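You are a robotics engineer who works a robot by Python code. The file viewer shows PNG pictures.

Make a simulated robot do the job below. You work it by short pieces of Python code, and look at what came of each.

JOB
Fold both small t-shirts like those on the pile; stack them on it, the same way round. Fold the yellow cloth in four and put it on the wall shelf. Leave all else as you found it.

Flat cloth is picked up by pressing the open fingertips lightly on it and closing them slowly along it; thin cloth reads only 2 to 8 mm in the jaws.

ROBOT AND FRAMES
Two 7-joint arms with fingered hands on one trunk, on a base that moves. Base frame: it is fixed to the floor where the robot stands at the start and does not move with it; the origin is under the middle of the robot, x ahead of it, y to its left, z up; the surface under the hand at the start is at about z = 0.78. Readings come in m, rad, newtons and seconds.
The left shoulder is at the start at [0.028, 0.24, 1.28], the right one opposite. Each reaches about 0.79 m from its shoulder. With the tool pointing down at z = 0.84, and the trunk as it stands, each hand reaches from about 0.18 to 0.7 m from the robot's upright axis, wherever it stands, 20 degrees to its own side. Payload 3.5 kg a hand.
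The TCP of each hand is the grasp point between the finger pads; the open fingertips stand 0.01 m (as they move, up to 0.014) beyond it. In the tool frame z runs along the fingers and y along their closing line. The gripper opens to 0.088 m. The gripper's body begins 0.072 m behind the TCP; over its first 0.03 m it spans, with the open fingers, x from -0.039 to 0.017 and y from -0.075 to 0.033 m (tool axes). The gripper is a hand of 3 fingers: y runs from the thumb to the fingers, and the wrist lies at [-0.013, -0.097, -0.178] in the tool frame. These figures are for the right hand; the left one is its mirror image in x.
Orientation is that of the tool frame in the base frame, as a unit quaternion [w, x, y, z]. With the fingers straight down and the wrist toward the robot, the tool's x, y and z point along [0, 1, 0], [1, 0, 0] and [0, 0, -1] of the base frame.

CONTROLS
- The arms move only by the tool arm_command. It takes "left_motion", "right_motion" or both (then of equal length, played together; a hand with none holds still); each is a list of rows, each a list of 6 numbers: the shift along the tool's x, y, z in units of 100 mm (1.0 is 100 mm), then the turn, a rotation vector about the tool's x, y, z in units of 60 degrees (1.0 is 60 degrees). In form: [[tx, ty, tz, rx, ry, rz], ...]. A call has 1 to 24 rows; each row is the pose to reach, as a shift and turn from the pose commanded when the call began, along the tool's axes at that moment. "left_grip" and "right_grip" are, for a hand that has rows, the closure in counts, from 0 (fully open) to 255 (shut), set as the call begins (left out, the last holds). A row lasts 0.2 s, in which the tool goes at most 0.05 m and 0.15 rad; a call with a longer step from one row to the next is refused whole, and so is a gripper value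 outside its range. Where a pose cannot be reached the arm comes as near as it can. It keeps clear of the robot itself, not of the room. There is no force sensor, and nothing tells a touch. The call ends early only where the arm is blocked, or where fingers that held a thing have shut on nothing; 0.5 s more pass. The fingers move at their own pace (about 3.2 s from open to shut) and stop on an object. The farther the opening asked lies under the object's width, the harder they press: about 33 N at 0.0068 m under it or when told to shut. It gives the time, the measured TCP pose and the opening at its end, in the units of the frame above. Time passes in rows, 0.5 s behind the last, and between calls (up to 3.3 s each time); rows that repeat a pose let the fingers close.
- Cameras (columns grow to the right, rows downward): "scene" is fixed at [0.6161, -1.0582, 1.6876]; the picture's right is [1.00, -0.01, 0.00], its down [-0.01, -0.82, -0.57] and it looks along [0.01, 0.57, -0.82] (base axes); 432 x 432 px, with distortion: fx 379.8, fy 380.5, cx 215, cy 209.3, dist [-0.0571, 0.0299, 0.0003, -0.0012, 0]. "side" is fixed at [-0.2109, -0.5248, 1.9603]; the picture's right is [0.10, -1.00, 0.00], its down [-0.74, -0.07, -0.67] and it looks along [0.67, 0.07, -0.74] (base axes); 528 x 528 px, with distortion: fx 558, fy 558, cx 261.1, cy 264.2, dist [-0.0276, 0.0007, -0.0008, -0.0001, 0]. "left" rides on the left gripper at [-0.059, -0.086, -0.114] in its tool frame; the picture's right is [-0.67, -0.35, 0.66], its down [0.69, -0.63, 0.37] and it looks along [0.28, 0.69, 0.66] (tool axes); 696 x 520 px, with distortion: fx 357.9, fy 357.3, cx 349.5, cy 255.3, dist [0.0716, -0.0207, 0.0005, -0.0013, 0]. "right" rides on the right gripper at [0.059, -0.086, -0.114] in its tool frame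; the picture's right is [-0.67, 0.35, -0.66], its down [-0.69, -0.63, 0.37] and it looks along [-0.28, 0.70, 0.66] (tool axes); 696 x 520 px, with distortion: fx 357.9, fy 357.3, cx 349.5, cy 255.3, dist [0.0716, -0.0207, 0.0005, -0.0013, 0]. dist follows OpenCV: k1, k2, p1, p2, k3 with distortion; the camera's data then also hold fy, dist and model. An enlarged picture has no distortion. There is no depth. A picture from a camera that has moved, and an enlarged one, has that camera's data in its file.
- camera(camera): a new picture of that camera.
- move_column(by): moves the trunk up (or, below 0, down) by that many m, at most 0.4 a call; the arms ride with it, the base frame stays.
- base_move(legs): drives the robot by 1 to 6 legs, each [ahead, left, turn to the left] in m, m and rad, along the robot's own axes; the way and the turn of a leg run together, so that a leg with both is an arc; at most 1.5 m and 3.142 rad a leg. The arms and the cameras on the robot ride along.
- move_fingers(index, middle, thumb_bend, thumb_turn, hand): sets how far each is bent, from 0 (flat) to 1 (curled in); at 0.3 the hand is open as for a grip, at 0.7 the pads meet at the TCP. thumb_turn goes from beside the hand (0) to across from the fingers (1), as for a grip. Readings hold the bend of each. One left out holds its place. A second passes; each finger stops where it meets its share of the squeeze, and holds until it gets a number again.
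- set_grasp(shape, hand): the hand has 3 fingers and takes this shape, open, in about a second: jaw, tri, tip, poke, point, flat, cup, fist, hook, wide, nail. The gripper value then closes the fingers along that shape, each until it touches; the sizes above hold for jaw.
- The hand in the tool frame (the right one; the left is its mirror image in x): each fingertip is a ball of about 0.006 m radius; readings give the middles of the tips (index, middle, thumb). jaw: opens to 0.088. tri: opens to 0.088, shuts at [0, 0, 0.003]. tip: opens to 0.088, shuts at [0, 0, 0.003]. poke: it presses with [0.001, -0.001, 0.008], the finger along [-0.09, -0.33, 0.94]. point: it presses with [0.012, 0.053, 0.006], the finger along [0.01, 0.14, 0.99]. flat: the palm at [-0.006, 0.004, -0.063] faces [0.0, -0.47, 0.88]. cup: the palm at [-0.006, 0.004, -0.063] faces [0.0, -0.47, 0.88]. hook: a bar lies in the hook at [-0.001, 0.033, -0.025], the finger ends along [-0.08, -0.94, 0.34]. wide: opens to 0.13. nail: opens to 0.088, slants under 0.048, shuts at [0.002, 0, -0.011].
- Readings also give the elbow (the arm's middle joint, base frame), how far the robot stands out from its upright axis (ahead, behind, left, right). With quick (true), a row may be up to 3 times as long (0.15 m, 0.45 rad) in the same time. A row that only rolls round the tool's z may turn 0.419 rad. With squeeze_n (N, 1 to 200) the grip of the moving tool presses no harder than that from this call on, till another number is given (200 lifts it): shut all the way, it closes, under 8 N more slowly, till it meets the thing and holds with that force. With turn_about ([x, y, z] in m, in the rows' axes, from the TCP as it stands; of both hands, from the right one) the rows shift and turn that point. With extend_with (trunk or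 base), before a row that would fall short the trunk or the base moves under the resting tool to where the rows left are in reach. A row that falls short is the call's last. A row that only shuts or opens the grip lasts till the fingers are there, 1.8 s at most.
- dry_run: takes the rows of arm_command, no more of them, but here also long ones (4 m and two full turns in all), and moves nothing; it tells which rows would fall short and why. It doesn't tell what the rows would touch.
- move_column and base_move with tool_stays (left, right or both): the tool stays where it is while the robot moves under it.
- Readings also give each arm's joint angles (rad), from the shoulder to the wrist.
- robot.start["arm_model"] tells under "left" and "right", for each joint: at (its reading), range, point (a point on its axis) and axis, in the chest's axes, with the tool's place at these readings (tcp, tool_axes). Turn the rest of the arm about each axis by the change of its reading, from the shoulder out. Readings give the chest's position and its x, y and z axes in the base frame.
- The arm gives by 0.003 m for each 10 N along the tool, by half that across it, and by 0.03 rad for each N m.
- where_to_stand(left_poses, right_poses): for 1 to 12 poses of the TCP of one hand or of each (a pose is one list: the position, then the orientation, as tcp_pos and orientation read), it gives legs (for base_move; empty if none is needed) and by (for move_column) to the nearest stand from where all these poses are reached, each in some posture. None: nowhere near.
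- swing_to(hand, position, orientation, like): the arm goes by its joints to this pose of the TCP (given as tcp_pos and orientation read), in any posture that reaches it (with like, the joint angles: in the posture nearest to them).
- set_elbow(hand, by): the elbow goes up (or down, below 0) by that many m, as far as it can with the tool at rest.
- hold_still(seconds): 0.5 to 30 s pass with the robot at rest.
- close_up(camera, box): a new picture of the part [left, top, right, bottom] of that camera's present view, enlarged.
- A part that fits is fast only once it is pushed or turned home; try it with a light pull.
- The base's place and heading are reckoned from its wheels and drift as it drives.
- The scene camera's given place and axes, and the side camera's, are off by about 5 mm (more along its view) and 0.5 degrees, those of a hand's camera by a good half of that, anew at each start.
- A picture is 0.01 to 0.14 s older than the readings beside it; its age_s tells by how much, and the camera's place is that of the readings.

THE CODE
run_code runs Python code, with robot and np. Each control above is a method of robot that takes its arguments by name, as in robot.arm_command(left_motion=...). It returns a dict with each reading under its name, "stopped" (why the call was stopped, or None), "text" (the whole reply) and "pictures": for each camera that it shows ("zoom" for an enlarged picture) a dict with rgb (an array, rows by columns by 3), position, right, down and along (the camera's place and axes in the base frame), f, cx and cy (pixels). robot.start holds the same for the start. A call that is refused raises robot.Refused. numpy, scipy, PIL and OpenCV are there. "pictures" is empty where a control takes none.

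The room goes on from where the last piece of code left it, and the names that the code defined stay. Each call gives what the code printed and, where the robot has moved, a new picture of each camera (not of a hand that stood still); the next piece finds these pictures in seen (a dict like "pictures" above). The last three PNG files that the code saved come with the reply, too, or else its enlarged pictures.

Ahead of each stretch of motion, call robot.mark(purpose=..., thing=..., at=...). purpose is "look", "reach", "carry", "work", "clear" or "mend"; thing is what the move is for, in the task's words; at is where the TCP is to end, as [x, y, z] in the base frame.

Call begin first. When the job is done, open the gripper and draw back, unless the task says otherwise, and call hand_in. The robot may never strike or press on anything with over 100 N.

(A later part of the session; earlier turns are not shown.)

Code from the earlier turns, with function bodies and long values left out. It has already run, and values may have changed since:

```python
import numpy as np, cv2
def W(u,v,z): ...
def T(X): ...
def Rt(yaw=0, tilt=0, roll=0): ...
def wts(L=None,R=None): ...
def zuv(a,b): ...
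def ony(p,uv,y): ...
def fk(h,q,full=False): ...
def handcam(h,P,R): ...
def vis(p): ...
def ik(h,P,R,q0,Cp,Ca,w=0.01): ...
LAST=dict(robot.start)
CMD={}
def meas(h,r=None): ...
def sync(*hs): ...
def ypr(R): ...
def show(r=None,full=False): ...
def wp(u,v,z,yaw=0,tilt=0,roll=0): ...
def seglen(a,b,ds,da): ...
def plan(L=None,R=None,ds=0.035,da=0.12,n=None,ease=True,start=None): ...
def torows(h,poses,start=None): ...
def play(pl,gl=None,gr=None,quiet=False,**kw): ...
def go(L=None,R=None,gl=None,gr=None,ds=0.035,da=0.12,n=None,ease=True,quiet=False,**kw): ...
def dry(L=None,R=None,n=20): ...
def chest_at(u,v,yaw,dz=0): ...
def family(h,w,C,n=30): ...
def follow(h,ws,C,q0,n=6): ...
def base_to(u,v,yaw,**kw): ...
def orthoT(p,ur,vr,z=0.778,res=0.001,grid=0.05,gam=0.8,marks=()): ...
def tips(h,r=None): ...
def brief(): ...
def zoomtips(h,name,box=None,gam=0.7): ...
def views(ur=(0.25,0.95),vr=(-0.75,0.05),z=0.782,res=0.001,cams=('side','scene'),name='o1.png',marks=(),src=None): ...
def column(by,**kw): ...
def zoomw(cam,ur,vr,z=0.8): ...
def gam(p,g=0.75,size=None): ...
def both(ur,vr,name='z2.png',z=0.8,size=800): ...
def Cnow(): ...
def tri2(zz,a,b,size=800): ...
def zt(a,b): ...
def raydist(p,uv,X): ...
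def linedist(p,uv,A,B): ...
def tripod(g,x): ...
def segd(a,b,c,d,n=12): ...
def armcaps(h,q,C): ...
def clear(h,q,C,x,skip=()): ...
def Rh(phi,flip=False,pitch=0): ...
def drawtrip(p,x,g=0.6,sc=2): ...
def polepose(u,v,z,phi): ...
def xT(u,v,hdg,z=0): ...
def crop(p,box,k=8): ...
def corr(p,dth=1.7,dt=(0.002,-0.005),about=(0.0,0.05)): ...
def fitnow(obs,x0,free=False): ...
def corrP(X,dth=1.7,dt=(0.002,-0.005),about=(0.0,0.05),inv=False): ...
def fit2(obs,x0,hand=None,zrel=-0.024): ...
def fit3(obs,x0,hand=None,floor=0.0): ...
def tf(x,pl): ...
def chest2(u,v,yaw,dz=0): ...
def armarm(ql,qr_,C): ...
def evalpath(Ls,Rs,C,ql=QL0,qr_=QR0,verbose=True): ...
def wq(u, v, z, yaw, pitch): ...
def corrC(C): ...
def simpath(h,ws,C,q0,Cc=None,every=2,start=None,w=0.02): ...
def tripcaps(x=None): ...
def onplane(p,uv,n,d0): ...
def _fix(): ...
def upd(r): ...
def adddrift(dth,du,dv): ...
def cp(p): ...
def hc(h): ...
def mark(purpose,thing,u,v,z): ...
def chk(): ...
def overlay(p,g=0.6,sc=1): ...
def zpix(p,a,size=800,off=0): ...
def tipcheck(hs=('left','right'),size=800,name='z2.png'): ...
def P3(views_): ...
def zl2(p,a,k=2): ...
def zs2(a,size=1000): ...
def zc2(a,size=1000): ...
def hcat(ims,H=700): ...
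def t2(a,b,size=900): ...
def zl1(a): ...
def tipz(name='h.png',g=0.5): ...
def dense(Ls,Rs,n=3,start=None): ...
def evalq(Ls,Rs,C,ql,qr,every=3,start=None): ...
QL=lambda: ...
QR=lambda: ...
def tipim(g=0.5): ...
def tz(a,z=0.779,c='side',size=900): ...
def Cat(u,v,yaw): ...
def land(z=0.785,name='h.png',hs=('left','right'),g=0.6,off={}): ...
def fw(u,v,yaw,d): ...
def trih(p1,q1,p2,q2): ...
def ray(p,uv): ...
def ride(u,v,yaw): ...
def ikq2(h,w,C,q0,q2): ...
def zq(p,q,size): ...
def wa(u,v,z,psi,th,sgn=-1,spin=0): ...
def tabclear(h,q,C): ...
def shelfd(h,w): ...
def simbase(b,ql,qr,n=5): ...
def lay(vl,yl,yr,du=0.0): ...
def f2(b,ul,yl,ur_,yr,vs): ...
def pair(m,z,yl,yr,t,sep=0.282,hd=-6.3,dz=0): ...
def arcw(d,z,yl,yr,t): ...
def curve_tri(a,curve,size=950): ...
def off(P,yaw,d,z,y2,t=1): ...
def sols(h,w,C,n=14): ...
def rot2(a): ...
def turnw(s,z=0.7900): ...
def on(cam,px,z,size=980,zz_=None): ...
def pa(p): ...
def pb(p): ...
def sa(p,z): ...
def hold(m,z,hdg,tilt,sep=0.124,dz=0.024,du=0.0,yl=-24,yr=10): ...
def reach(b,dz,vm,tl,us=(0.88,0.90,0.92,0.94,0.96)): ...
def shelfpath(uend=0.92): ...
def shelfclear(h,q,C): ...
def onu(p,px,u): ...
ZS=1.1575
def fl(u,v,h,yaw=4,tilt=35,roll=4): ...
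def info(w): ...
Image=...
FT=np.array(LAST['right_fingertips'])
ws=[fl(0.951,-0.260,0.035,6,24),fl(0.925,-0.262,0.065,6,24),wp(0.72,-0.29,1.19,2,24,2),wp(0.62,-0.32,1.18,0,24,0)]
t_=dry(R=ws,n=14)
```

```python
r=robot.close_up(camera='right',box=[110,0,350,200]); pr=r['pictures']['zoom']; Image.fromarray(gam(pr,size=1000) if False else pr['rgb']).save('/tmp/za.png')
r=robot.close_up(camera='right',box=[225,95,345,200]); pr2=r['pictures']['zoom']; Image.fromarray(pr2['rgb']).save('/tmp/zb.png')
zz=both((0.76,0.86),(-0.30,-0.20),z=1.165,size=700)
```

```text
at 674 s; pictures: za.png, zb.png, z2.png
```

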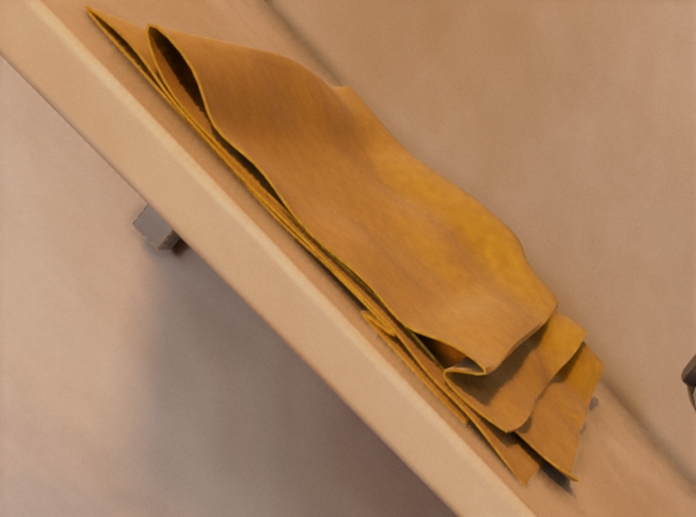

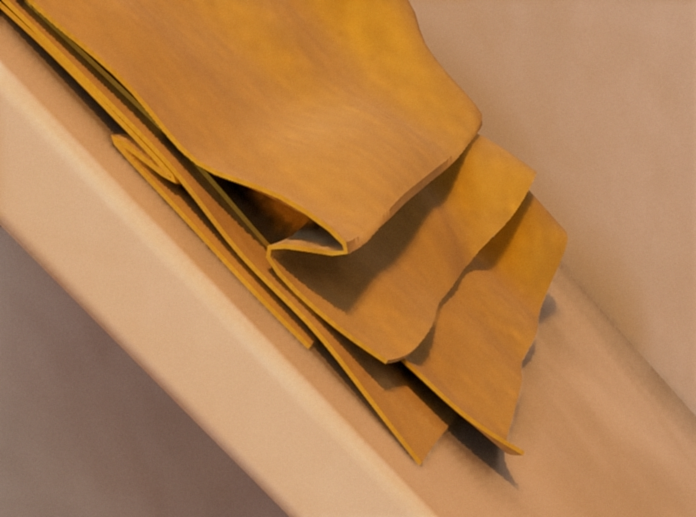

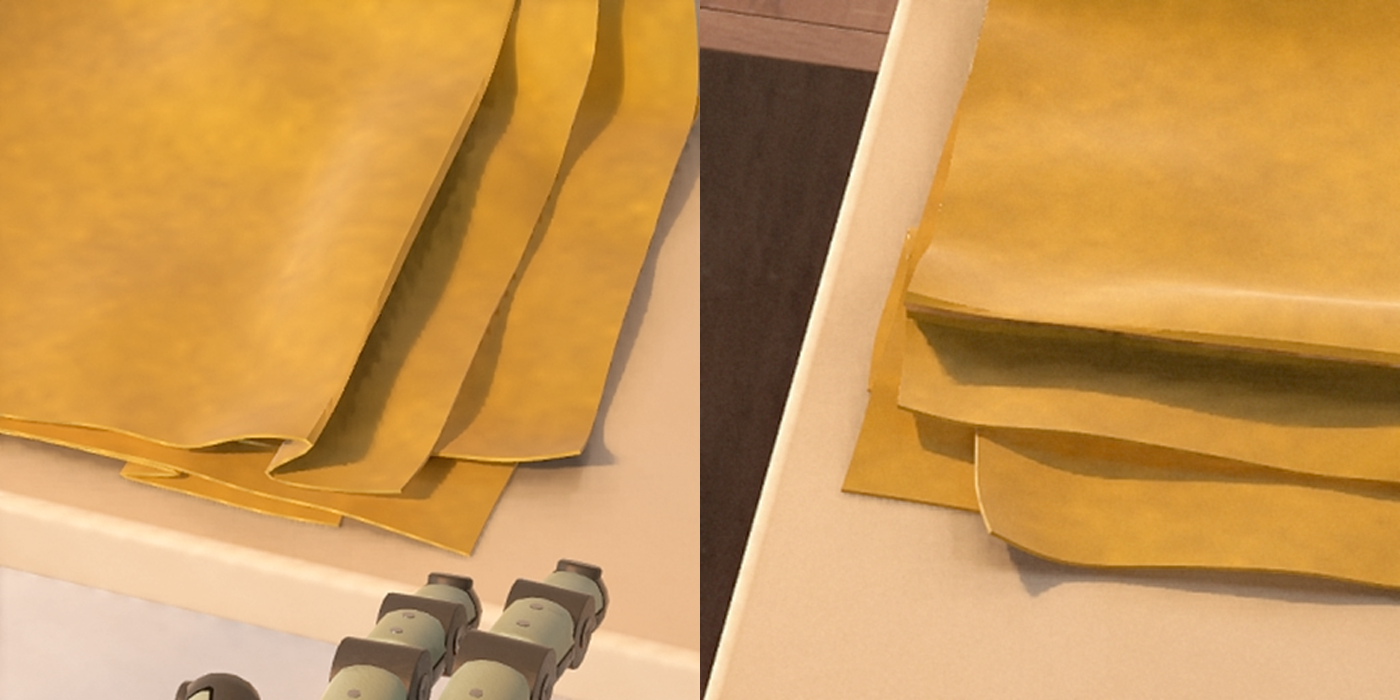

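```python
print('pleat near',t2((308,442),(908,305),700),'corner L4',t2((400,492),(898,405),700),'L3',t2((578,455),(993,533),700),'L2',t2((470,553),(843,490),700))
zz=both((0.85,0.96),(-0.30,-0.20),z=1.17,size=700)
views((0.74,1.0),(-0.33,-0.08),1.163,0.0004)
```

```text
pleat near ([0.783, -0.249, 1.174], 0.0014) corner L4 ([0.785, -0.265, 1.166], 0.0021) L3 ([0.804, -0.293, 1.167], 0.0022) L2 ([0.779, -0.281, 1.161], 0.0019)
at 674 s; pictures: z2.png, o1.png
```

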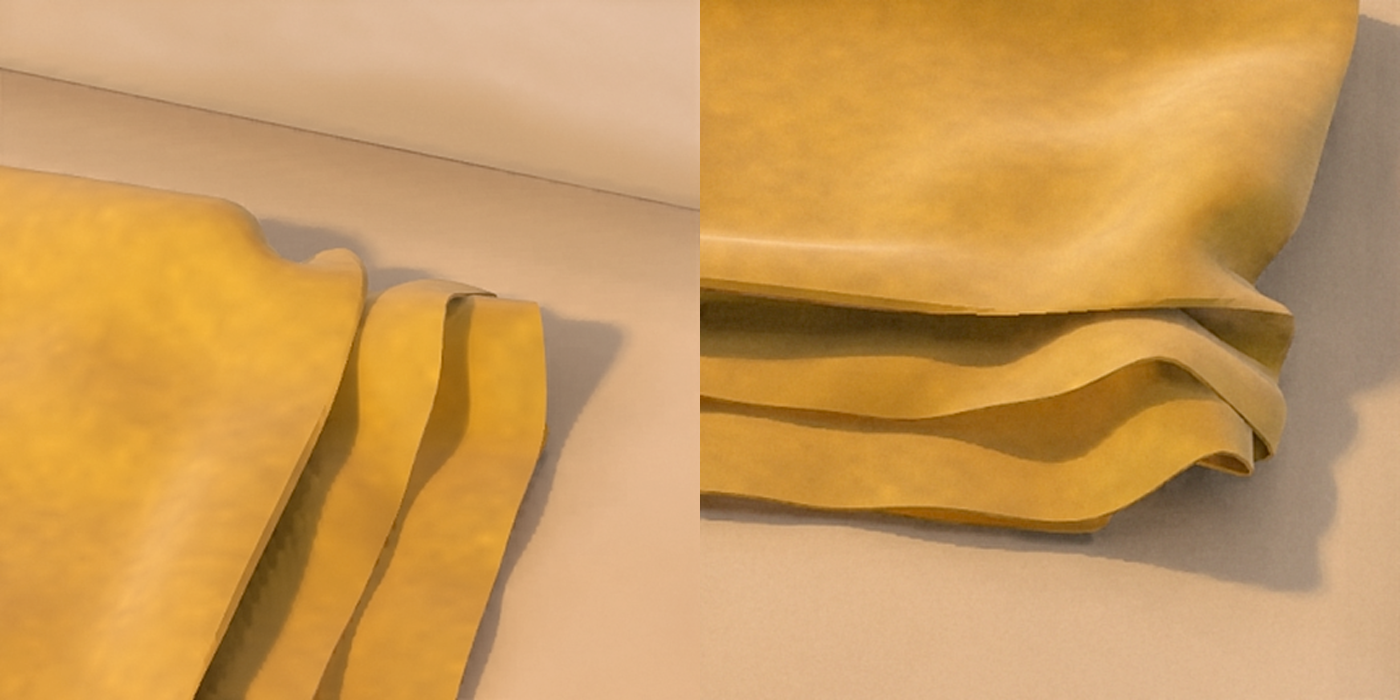

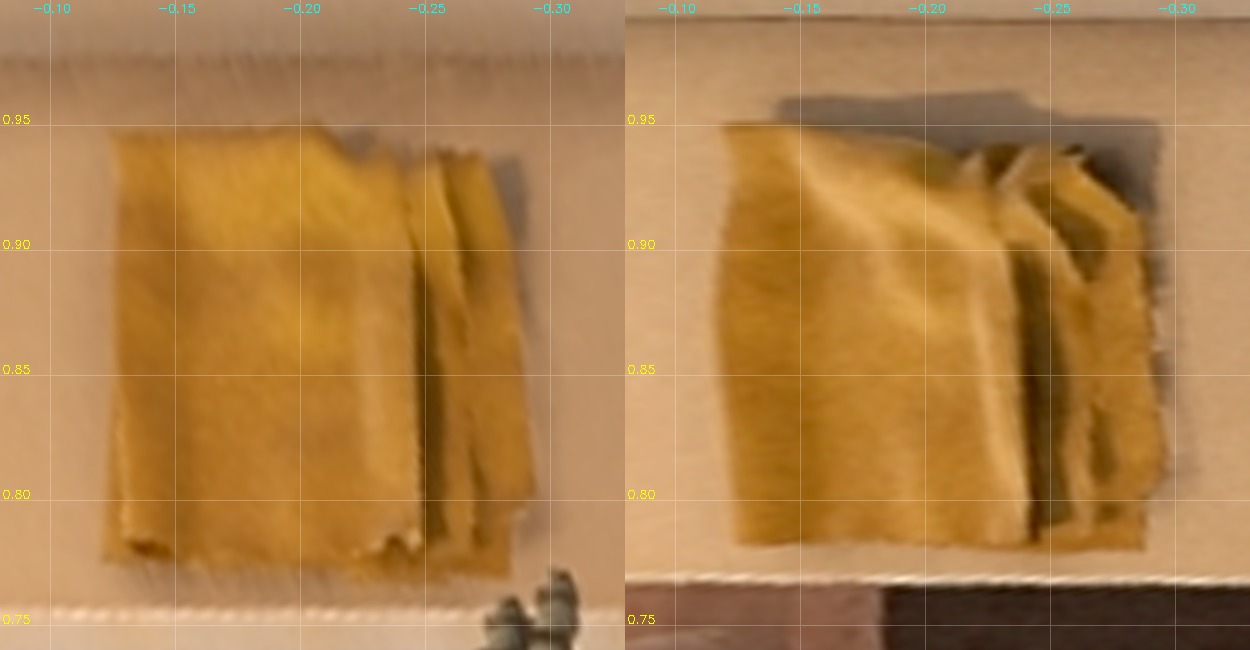

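```python
def mf(u,v,h,yaw=1,tilt=25,roll=24):
    P,R_=fl(u,v,h,yaw,tilt,roll); t=T(P+R_@FT[1]); P=P+(W(u,v,0)-W(t[0],t[1],0)); return (P,R_)
ws=[mf(0.80,-0.28,0.058,1,25,16),mf(0.842,-0.266,0.04),mf(0.845,-0.264,0.016),mf(0.845,-0.2635,0.004)]
for w in ws: print(T(w[0]).round(3),info(w))
t_=dry(R=ws+[mf(0.845,-0.292,0.004)],n=16); print(t_[:300])
if t_.startswith('every'):
    mark('reach','yellow cloth',*T(ws[-1][0]))
    pl=plan(R=ws[:2],ds=0.03); pl['right']+= [mf(0.844,-0.265,0.026),ws[2],mf(0.845,-0.2635,0.009),ws[3]]
    play(pl)
    print(tips('right').round(4))
    zz=both((0.76,0.96),(-0.33,-0.17),z=1.165,size=700)
```

```text
[ 0.727 -0.258  1.173] ('tips', [[0.791, -0.262, 0.063], [0.8, -0.28, 0.058], [0.754, -0.241, 0.073]], 'palm', array([ 0.704, -0.28 ,  0.07 ]), 'cam', array([ 0.6  , -0.222,  0.096]), 'wrist', array([ 0.564, -0.307,  0.127]))
[ 0.769 -0.237  1.158] ('tips', [[0.833, -0.249, 0.047], [0.842, -0.266, 0.04], [0.796, -0.23, 0.061]], 'palm', array([ 0.746, -0.267,  0.052]), 'cam', array([ 0.642, -0.213,  0.086]), 'wrist', array([ 0.607, -0.301,  0.106]))
[ 0.772 -0.235  1.134] ('tips', [[0.836, -0.247, 0.023], [0.845, -0.264, 0.016], [0.799, -0.228, 0.037]], 'palm', array([ 0.749, -0.265,  0.028]), 'cam', array([ 0.645, -0.211,  0.062]), 'wrist', array([ 0.61 , -0.299,  0.082]))
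[ 0.772 -0.235  1.122] ('tips', [[0.836, -0.246, 0.011], [0.845, -0.264, 0.004], [0.799, -0.227, 0.025]], 'palm', array([ 0.749, -0.265,  0.016]), 'cam', array([ 0.645, -0.211,  0.05 ]), 'wrist', array([ 0.61 , -0.299,  0.07 ]))
every row is in reach
right fingertips at the last pose, as now bent (base frame): [[0.744, -0.467, 1.175], [0.749, -0.486, 1.168], [0.712, -0.439, 1.188]]
t 676.7 stopped: None
  left uvz [ 0.6202 -0.0005  1.1954] ypr [-29.7  24.2  -0.2] w 0.031 cmd-meas [-0.0002  0.0005 -0.0004] elbow [0.32 0.32 1.3 ] q [2.13, 1.65, -1.61, 2.2, 1.56, -0.83, 1.07]
  right uvz [ 0.7716 -0.2348  1.123 ] ypr [-9.7 22.6 26.3] w 0.0806 cmd-meas [-0.     -0.0002 -0.0006] elbow [ 0.43 -0.44  1.05] q [1.22, 0.34, -0.34, 1.52, 0.8, -1.53, 1.34]
  base [ 0.107 -0.155] -4.8 chest [ 0.12  -0.152  1.158] out [0.75, 0.26, 0.56, 0.33] trunk [-0.234, 0.22]
[[ 0.8359 -0.2455  1.1756]
 [ 0.8451 -0.2632  1.1679]
 [ 0.7991 -0.2271  1.1888]]
at 677 s; pictures: scene, right, side, z2.png
```

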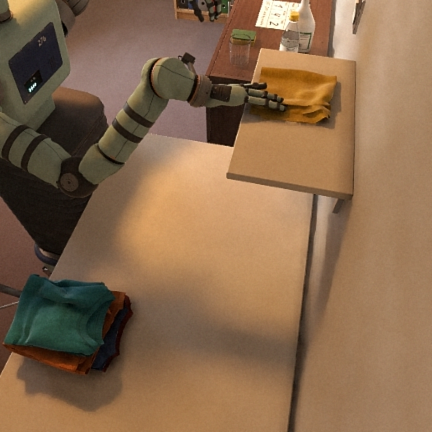

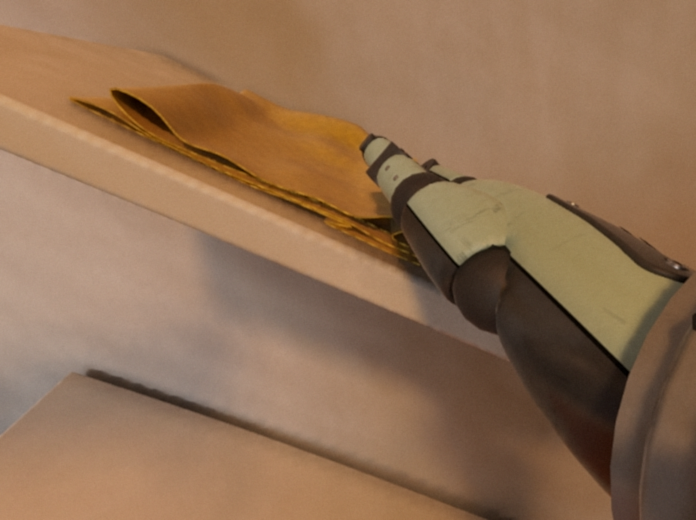

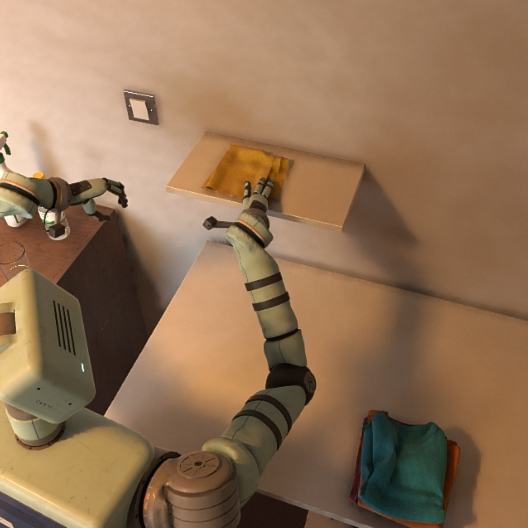

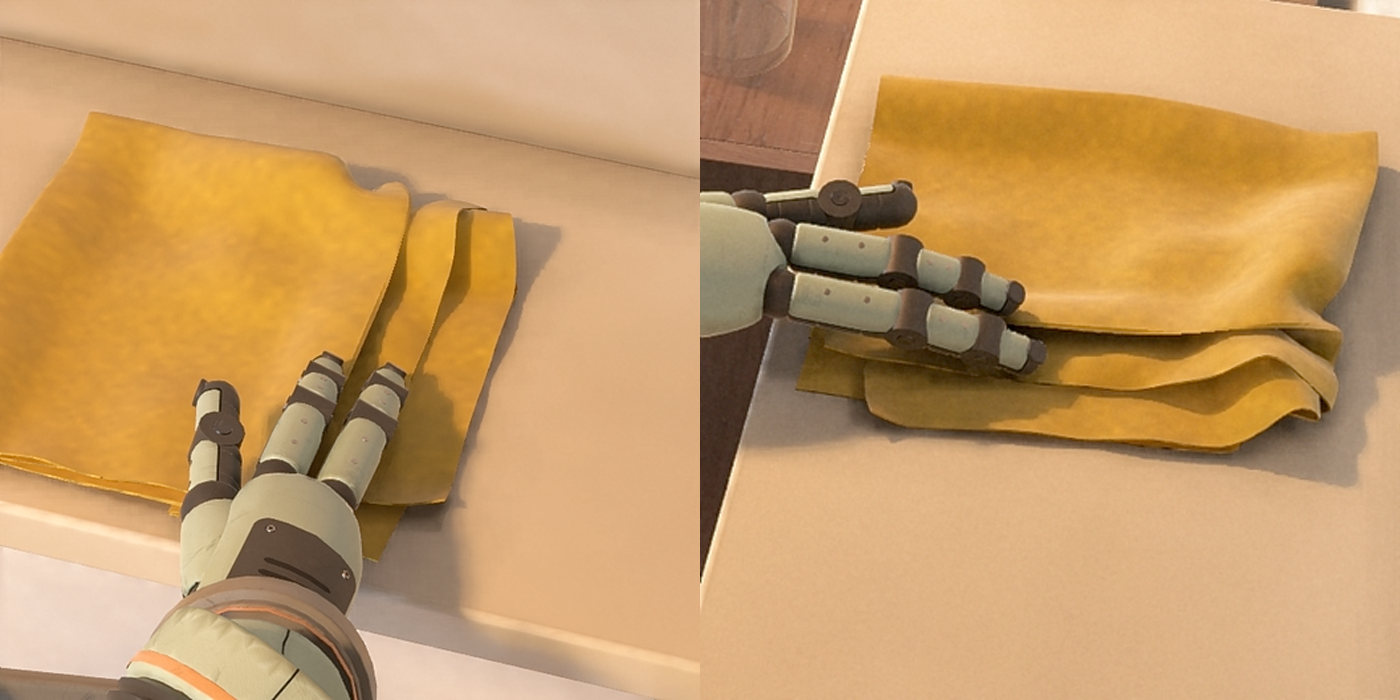

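```python
w=mf(0.845,-0.279,0.003)
mark('work','yellow cloth',*T(w[0]))
play({'right':[mf(0.845,-0.266,0.003),mf(0.845,-0.272,0.003),w]})
print(tips('right').round(4))
zz=both((0.76,0.96),(-0.33,-0.17),z=1.165,size=700)
```

```text
t 677.8 stopped: None
  left uvz [ 0.6202 -0.0006  1.1954] ypr [-29.7  24.1  -0.2] w 0.031 cmd-meas [-0.0002  0.0006 -0.0004] elbow [0.32 0.32 1.3 ] q [2.13, 1.65, -1.61, 2.2, 1.56, -0.83, 1.07]
  right uvz [ 0.7718 -0.25    1.1222] ypr [-9.7 22.6 26.3] w 0.0806 cmd-meas [-0.0002 -0.0005 -0.0008] elbow [ 0.43 -0.45  1.05] q [1.2, 0.36, -0.32, 1.54, 0.83, -1.52, 1.31]
  base [ 0.107 -0.155] -4.8 chest [ 0.12  -0.152  1.158] out [0.76, 0.26, 0.56, 0.34] trunk [-0.234, 0.22]
[[ 0.8361 -0.2607  1.1748]
 [ 0.8453 -0.2785  1.1671]
 [ 0.7993 -0.2424  1.188 ]]
at 678 s; pictures: scene, right, side, z2.png
```

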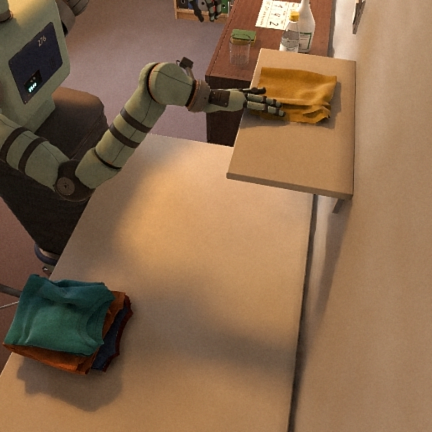

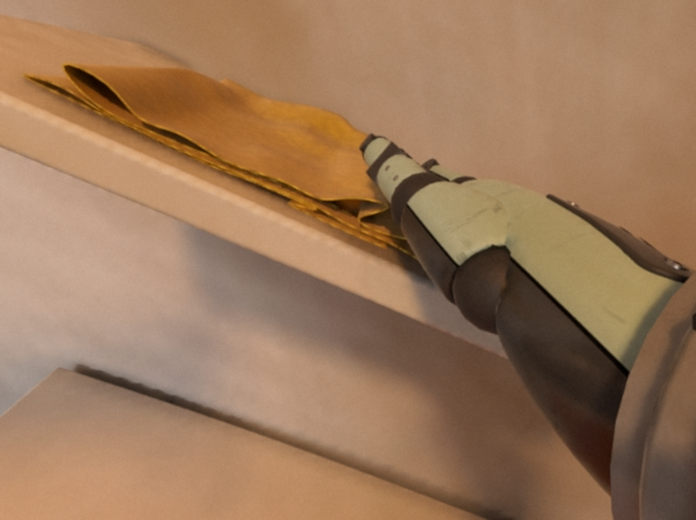

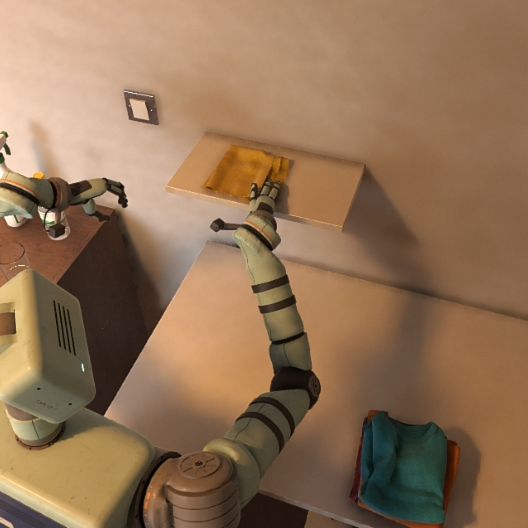

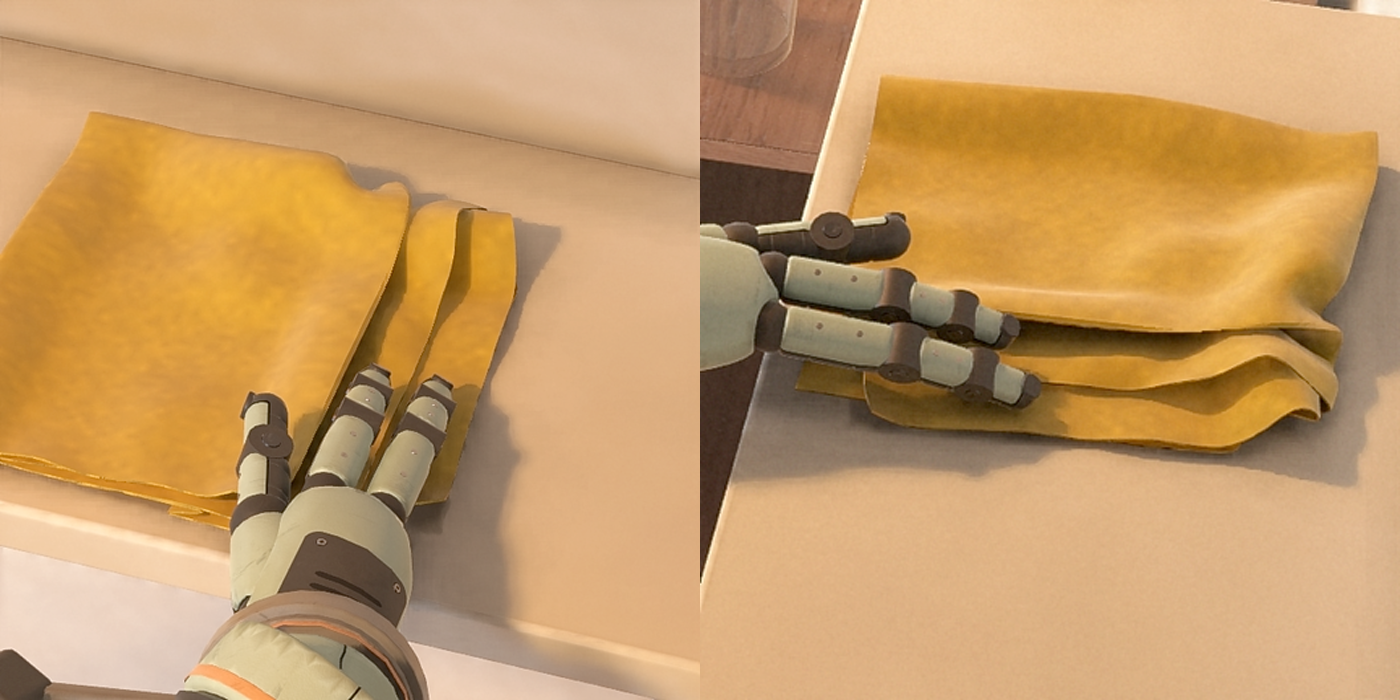

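```python
print(LAST['right_fingertips'],LAST['right_bend'])
w=mf(0.845,-0.263,-0.002)
mark('reach','yellow cloth',*T(w[0]))
play({'right':[mf(0.845,-0.277,0.011),mf(0.845,-0.265,0.011),mf(0.845,-0.263,0.004),w]})
print(tips('right').round(4),LAST['right_fingertips'],LAST['right_bend'])
zz=both((0.80,0.89),(-0.30,-0.22),z=1.165,size=700)
```

```text
[[0.0106, 0.0804, -0.021], [-0.0089, 0.0886, -0.0175], [0.0334, 0.0492, -0.0402]] [0.01, 0.0, 0.32, 0.0]
t 679.0 stopped: None
  left uvz [ 0.6197 -0.0004  1.1956] ypr [-29.7  24.2  -0.2] w 0.031 cmd-meas [ 0.0003  0.0004 -0.0006] elbow [0.32 0.32 1.3 ] q [2.13, 1.65, -1.61, 2.2, 1.56, -0.83, 1.07]
  right uvz [ 0.771  -0.2338  1.1183] ypr [-9.7 22.9 26.3] w 0.0806 cmd-meas [ 0.0006 -0.0007 -0.0019] elbow [ 0.43 -0.44  1.05] q [1.2, 0.33, -0.34, 1.53, 0.79, -1.52, 1.33]
  base [ 0.107 -0.155] -4.8 chest [ 0.12  -0.152  1.158] out [0.75, 0.26, 0.56, 0.33] trunk [-0.234, 0.22]
[[ 0.8351 -0.2445  1.1712]
 [ 0.846  -0.2624  1.1652]
 [ 0.7983 -0.2261  1.1843]] [[0.0106, 0.0804, -0.021], [-0.0084, 0.0908, -0.0182], [0.0334, 0.0492, -0.0402]] [0.01, 0.0, 0.32, 0.0]
at 679 s; pictures: scene, right, side, z2.png
```

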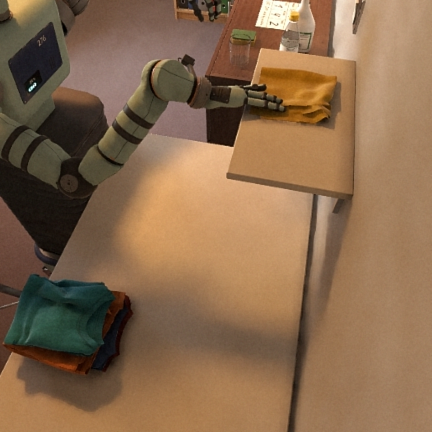

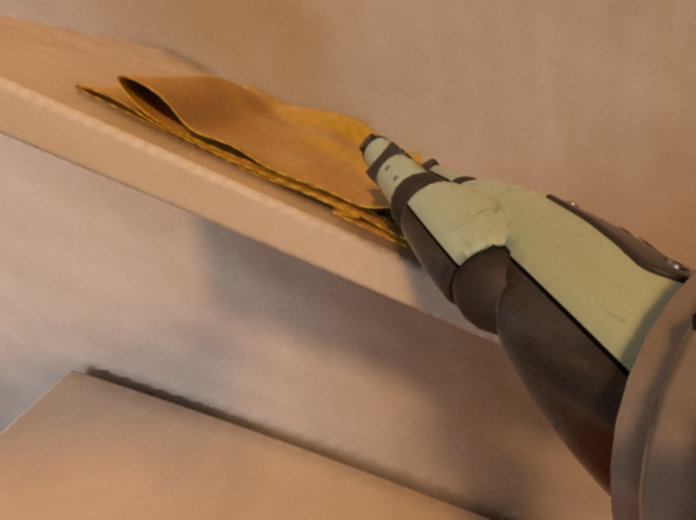

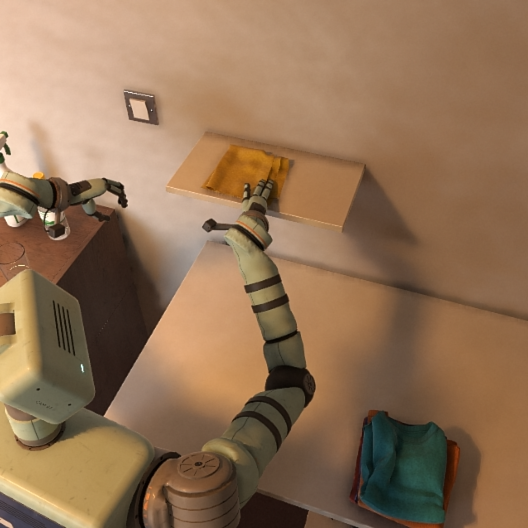

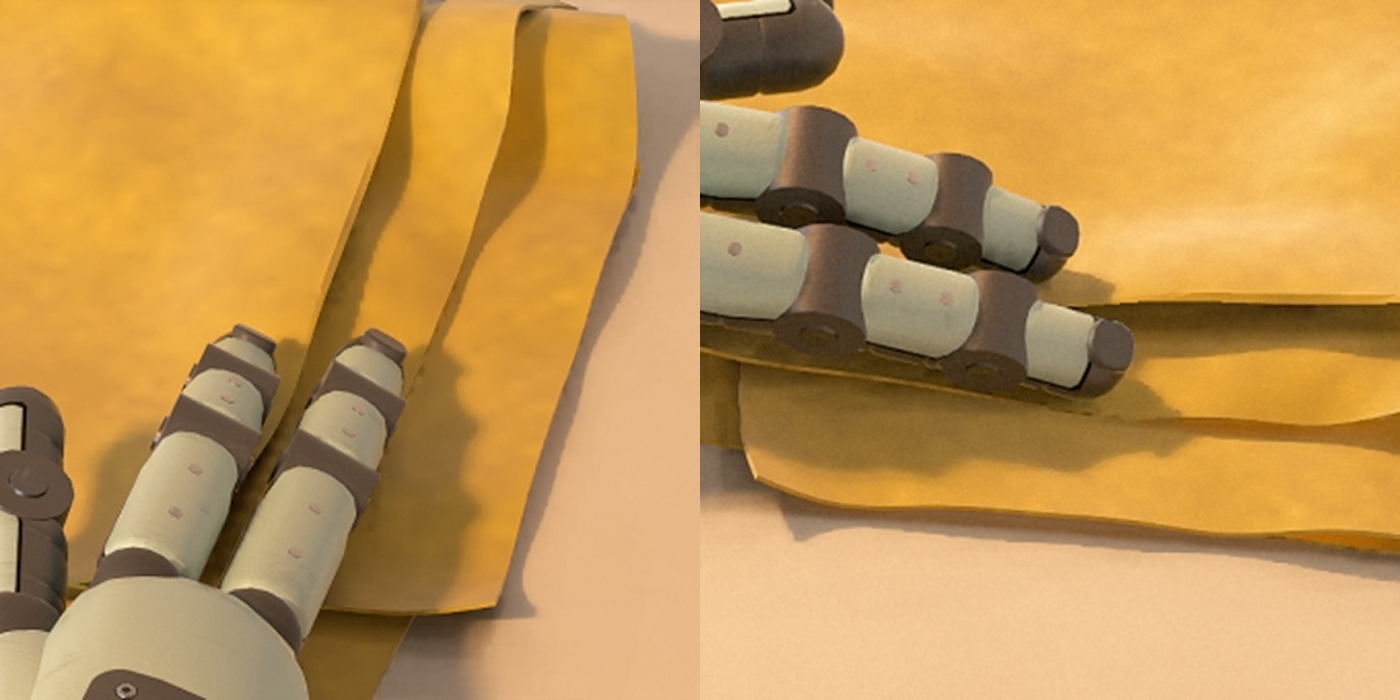

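```python
w=mf(0.845,-0.279,-0.002)
mark('work','yellow cloth',*T(w[0]))
play({'right':[mf(0.845,-0.267,-0.002),mf(0.845,-0.273,-0.002),w]})
print(tips('right').round(4),LAST['right_fingertips'])
zz=both((0.76,0.96),(-0.33,-0.17),z=1.165,size=700)
```

```text
t 680.1 stopped: None
  left uvz [ 0.6199 -0.0001  1.1955] ypr [-29.7  24.2  -0.2] w 0.031 cmd-meas [ 0.0001  0.0001 -0.0005] elbow [0.32 0.32 1.3 ] q [2.13, 1.65, -1.61, 2.2, 1.56, -0.83, 1.07]
  right uvz [ 0.7713 -0.2496  1.1182] ypr [-9.5 23.2 26.1] w 0.0806 cmd-meas [ 0.0003 -0.0009 -0.0018] elbow [ 0.43 -0.45  1.05] q [1.18, 0.36, -0.32, 1.54, 0.81, -1.51, 1.3]
  base [ 0.107 -0.155] -4.8 chest [ 0.12  -0.152  1.158] out [0.75, 0.26, 0.56, 0.34] trunk [-0.234, 0.22]
[[ 0.835  -0.26    1.1715]
 [ 0.8454 -0.2776  1.1655]
 [ 0.7982 -0.2416  1.1843]] [[0.0106, 0.0804, -0.021], [-0.0081, 0.0901, -0.0182], [0.0334, 0.0492, -0.0402]]
at 680 s; pictures: scene, right, side, z2.png
```

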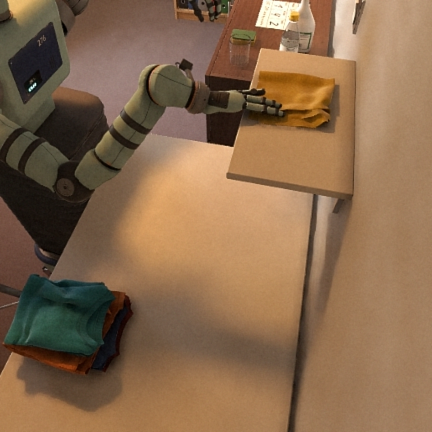

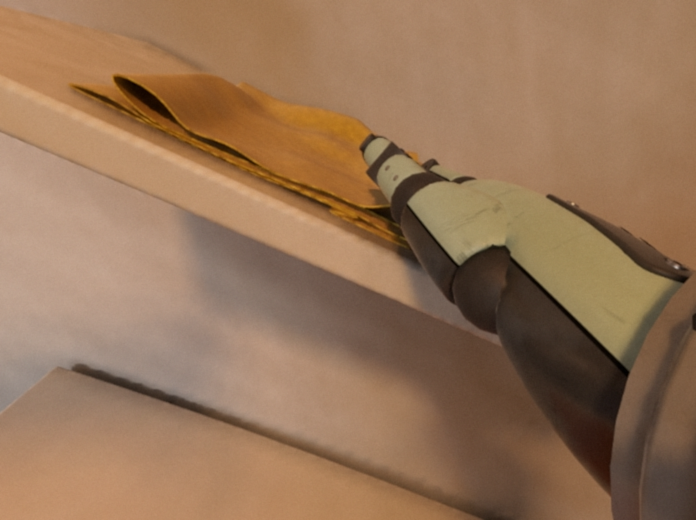

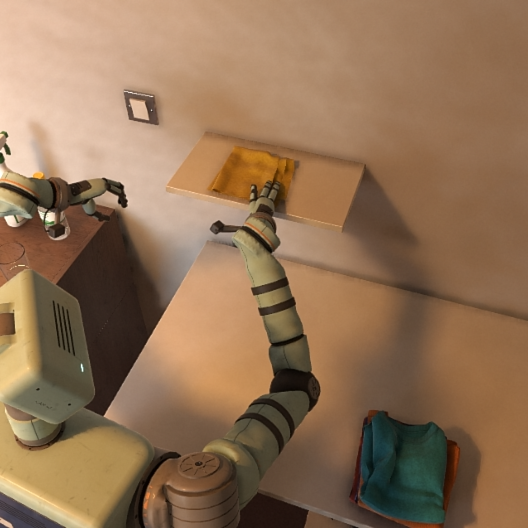

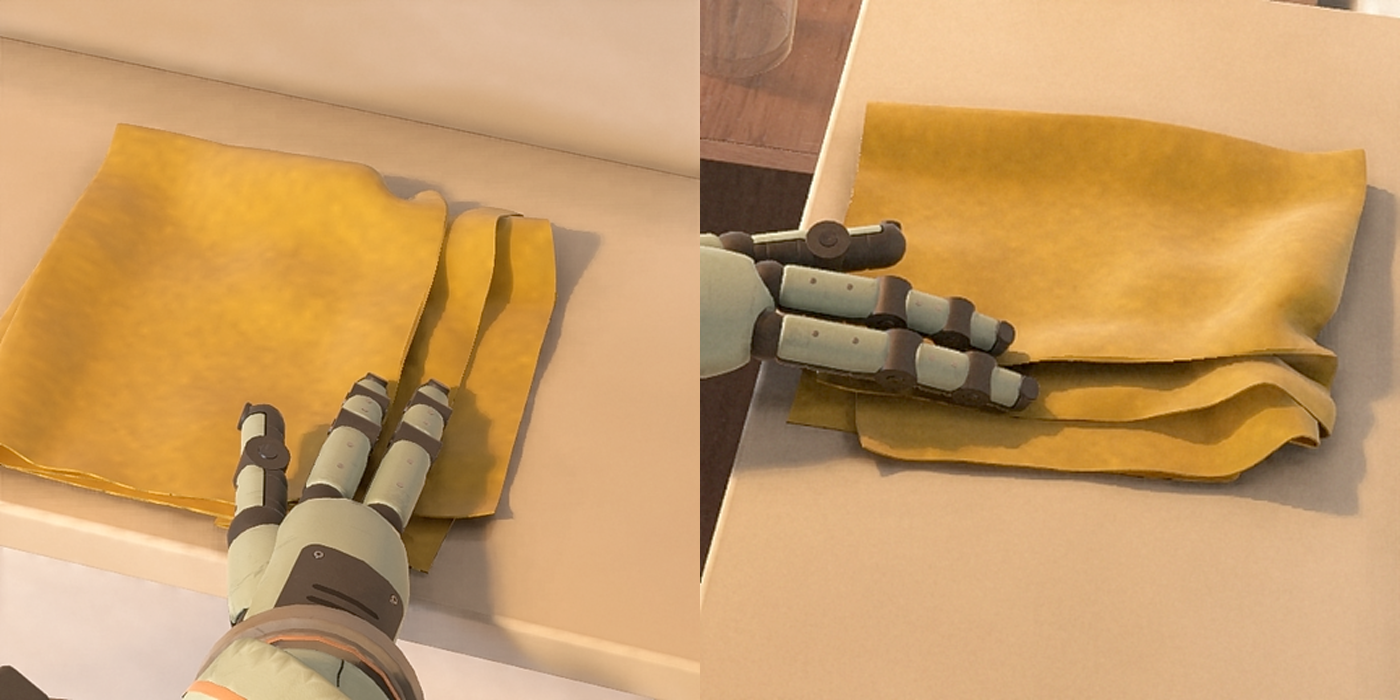

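```python
LT=np.array(LAST['left_fingertips'])
def lth(u,v,h,yaw=-32,tilt=24):
    R_=Rt(yaw,tilt,0); P=W(u,v,ZS+h+0.006)-R_@LT[2]; return (P,R_)
wl=[lth(0.72,-0.08,0.055),lth(0.835,-0.172,0.045),lth(0.84,-0.176,0.018),lth(0.84,-0.176,0.0)]
for w in wl:
    P,R_=w; print(T(P).round(3),[T(P+R_@t).round(3).tolist() for t in LT],'cam',T(P+R_@np.array([-0.059,-0.086,-0.114])).round(3))
print(dry(L=wl,n=16)[:400])
```

```text
[ 0.737 -0.091  1.229] [[0.751, -0.105, 1.234], [0.758, -0.094, 1.235], [0.72, -0.08, 1.218]] cam [ 0.599 -0.074  1.298]
[ 0.852 -0.183  1.219] [[0.866, -0.197, 1.224], [0.873, -0.186, 1.225], [0.835, -0.172, 1.208]] cam [ 0.714 -0.166  1.288]
[ 0.857 -0.187  1.192] [[0.871, -0.201, 1.197], [0.878, -0.19, 1.198], [0.84, -0.176, 1.182]] cam [ 0.719 -0.17   1.261]
[ 0.857 -0.187  1.174] [[0.871, -0.201, 1.179], [0.878, -0.19, 1.18], [0.84, -0.176, 1.164]] cam [ 0.719 -0.17   1.243]
every row is in reach
left fingertips at the last pose, as now bent (base frame): [[0.797, -0.405, 1.18], [0.807, -0.396, 1.18], [0.773, -0.373, 1.164]]
at 680 s; pictures: scene, side
```

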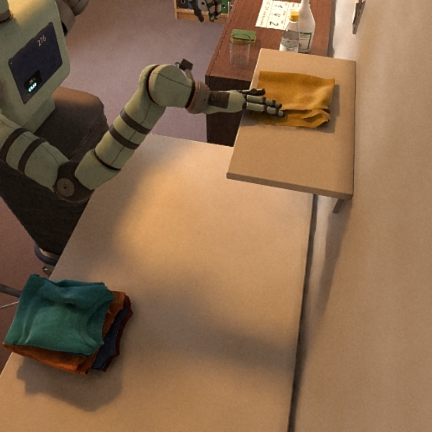

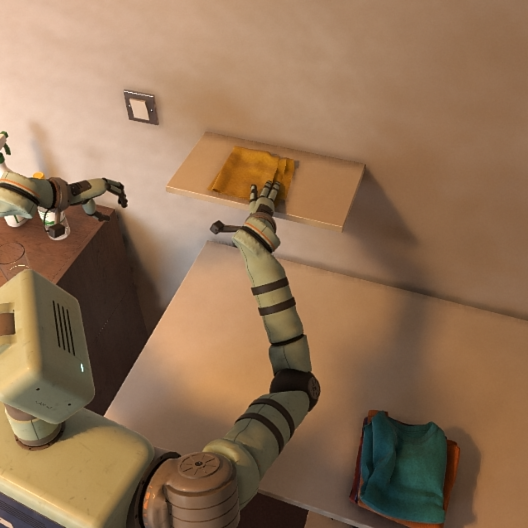

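```python
wl=[lth(0.72,-0.08,0.05,-33),lth(0.83,-0.176,0.04,-36),lth(0.842,-0.183,0.018,-36),lth(0.842,-0.183,0.001,-36)]
ql=np.array(LAST['left_joint angles']); qr=np.array(LAST['right_joint angles'])
_=evalq(wl,[CMD['right']]*4,Cnow(),ql,qr,every=2)
print(dry(L=wl,n=16)[:100])
```

```text
L [ 0.66 -0.03  1.21] e0.000 [ 2.1  1.5 -1.6  2.   1.6 -0.8  1. ] el [0.36 0.29 1.31] tab 0.24 | R [ 0.77 -0.25  1.12] e0.000 [ 1.2  0.4 -0.3  1.5  0.8 -1.5  1.3] el [ 0.43 -0.45  1.04] trip 0.18 tab 0.10 | aa 0.128 fing/cam
 L [ 0.71 -0.07  1.22] e0.000 [ 2.1  1.3 -1.6  1.8  1.6 -0.8  0.9] el [0.4  0.25 1.32] tab 0.21 | R [ 0.77 -0.25  1.12] e0.000 [ 1.2  0.4 -0.3  1.5  0.8 -1.5  1.3] el [ 0.43 -0.45  1.04] trip 0.18 tab 0.10 | aa 0.105 fing/cam
 L [ 0.75 -0.1   1.22] e0.000 [ 2.1  1.1 -1.6  1.5  1.7 -0.8  0.8] el [0.43 0.21 1.32] tab 0.18 | R [ 0.77 -0.25  1.12] e0.000 [ 1.2  0.4 -0.3  1.5  0.8 -1.5  1.3] el [ 0.43 -0.45  1.04] trip 0.18 tab 0.10 | aa 0.097 fing/fing
 L [ 0.79 -0.14  1.22] e0.000 [ 2.   0.9 -1.5  1.3  1.8 -0.8  0.6] el [0.46 0.16 1.3 ] tab 0.14 | R [ 0.77 -0.25  1.12] e0.000 [ 1.2  0.4 -0.3  1.5  0.8 -1.5  1.3] el [ 0.43 -0.45  1.04] trip 0.18 tab 0.10 | aa 0.067 fing/fing
 L [ 0.84 -0.18  1.21] e0.000 [ 2.   0.6 -1.4  0.9  1.9 -0.8  0.4] el [0.49 0.09 1.28] tab 0.12 | R [ 0.77 -0.25  1.12] e0.000 [ 1.2  0.4 -0.3  1.5  0.8 -1.5  1.3] el [ 0.43 -0.45  1.04] trip 0.18 tab 0.10 | aa 0.055 fing/fing
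 L [ 0.86 -0.19  1.17] e0.000 [ 1.9  0.5 -1.4  0.7  2.  -0.8  0.2] el [0.49 0.06 1.25] tab 0.07 | R [ 0.77 -0.25  1.12] e0.000 [ 1.2  0.4 -0.3  1.5  0.8 -1.5  1.3] el [ 0.43 -0.45  1.04] trip 0.18 tab 0.10 | aa 0.038 fing/fing
every row is in reach
left fingertips at the last pose, as now bent (base frame): [[0.795, -0.414, 1
at 680 s; pictures: scene, side
```

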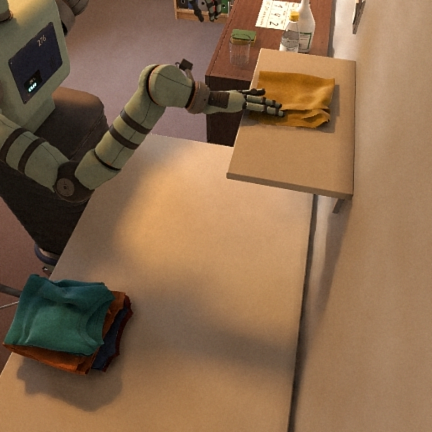

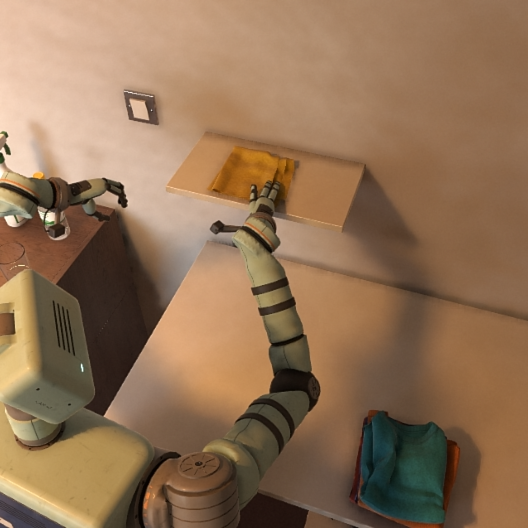

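```python
wl[-1]=lth(0.842,-0.183,0.0,-36)
mark('reach','yellow cloth',*T(wl[-1][0]))
pl=plan(L=wl[:2],ds=0.035); pl['left']+=[lth(0.839,-0.181,0.027,-36),lth(0.842,-0.183,0.014,-36),lth(0.842,-0.183,0.006,-36),wl[-1]]
play(pl)
print(tips('left').round(4),LAST['left_fingertips'],LT.tolist()); print(tips('right').round(4),LAST['right_fingertips'])
zz=both((0.76,0.96),(-0.33,-0.14),z=1.165,size=700)
```

```text
t 683.4 stopped: None
  left uvz [ 0.8586 -0.1955  1.177 ] ypr [-35.5  24.   -0. ] w 0.031 cmd-meas [-0.0008  0.0008 -0.0031] elbow [0.49 0.06 1.25] q [1.91, 0.53, -1.38, 0.68, 1.94, -0.77, 0.24]
  right uvz [ 0.7706 -0.2509  1.1197] ypr [-9.6 23.5 26.1] w 0.0806 cmd-meas [ 0.001   0.0005 -0.0033] elbow [ 0.43 -0.45  1.04] q [1.18, 0.36, -0.32, 1.55, 0.81, -1.51, 1.3]
  base [ 0.107 -0.155] -4.8 chest [ 0.12  -0.153  1.158] out [0.79, 0.26, 0.31, 0.34] trunk [-0.234, 0.22]
[[ 0.8722 -0.2112  1.1822]
 [ 0.8797 -0.2006  1.1831]
 [ 0.8435 -0.1851  1.1668]] [[-0.0048, 0.0206, 0.0035], [0.0081, 0.0209, 0.0026], [-0.0003, -0.0209, 0.0019]] [[-0.0048, 0.0206, 0.0035], [0.0081, 0.0209, 0.0026], [0.0002, -0.0222, 0.0015]]
[[ 0.8341 -0.2614  1.1733]
 [ 0.8442 -0.2788  1.1649]
 [ 0.7972 -0.2429  1.1859]] [[0.0106, 0.0804, -0.021], [-0.009, 0.0888, -0.0163], [0.0334, 0.0492, -0.0402]]
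at 683 s; pictures: scene, left, side, z2.png
```

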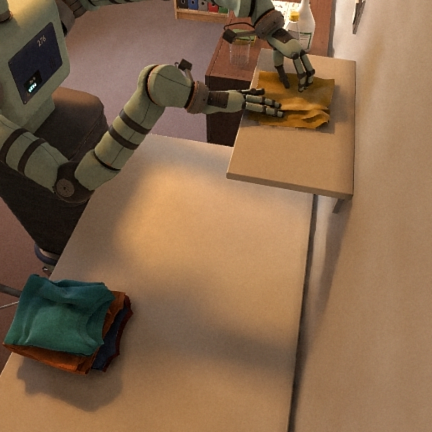

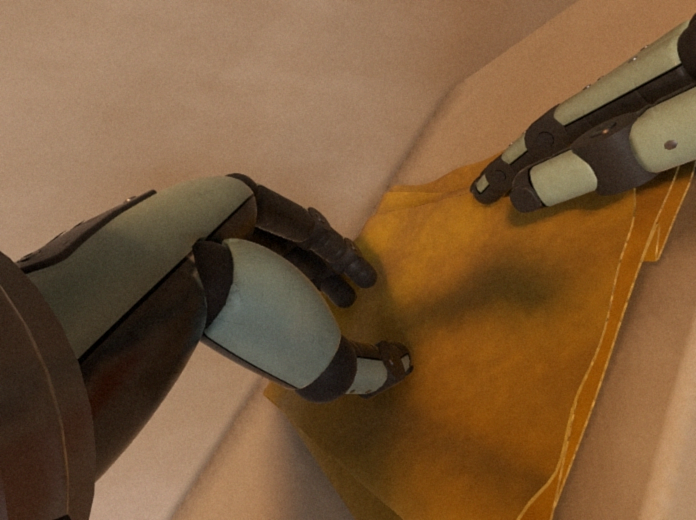

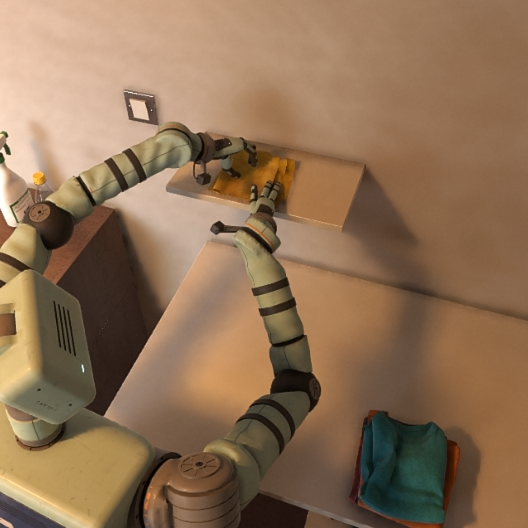

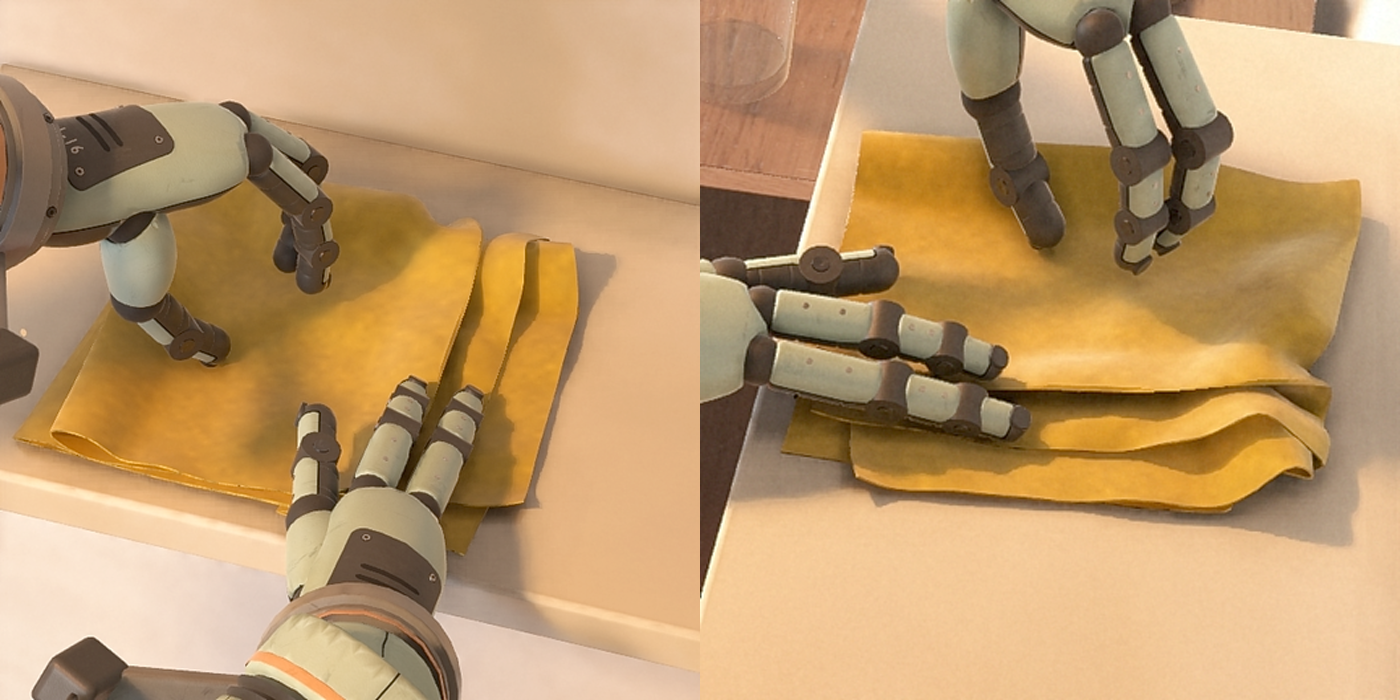

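```python
w=mf(0.845,-0.303,-0.001)
mark('work','yellow cloth',*T(w[0]))
play({'right':[mf(0.845,-0.283,-0.001),mf(0.845,-0.289,-0.001),mf(0.845,-0.295,-0.001),mf(0.845,-0.300,-0.001),w]})
print(tips('right').round(4),LAST['right_fingertips'])
zz=both((0.76,0.96),(-0.33,-0.14),z=1.165,size=700)
```

```text
t 684.9 stopped: None
  left uvz [ 0.8588 -0.1957  1.1769] ypr [-35.5  24.   -0.2] w 0.0302 cmd-meas [-0.001  0.001 -0.003] elbow [0.49 0.06 1.25] q [1.91, 0.52, -1.38, 0.67, 1.94, -0.78, 0.24]
  right uvz [ 0.7706 -0.2738  1.1203] ypr [-9.1 23.4 26.1] w 0.0806 cmd-meas [ 0.001  -0.0006 -0.0029] elbow [ 0.42 -0.47  1.04] q [1.16, 0.4, -0.29, 1.57, 0.86, -1.5, 1.26]
  base [ 0.107 -0.155] -4.8 chest [ 0.12  -0.153  1.158] out [0.79, 0.26, 0.31, 0.36] trunk [-0.234, 0.22]
[[ 0.8343 -0.2838  1.1738]
 [ 0.8443 -0.2989  1.1653]
 [ 0.7972 -0.2656  1.1864]] [[0.0106, 0.0804, -0.021], [-0.0069, 0.0883, -0.0155], [0.0334, 0.0492, -0.0402]]
at 685 s; pictures: scene, right, side, z2.png
```

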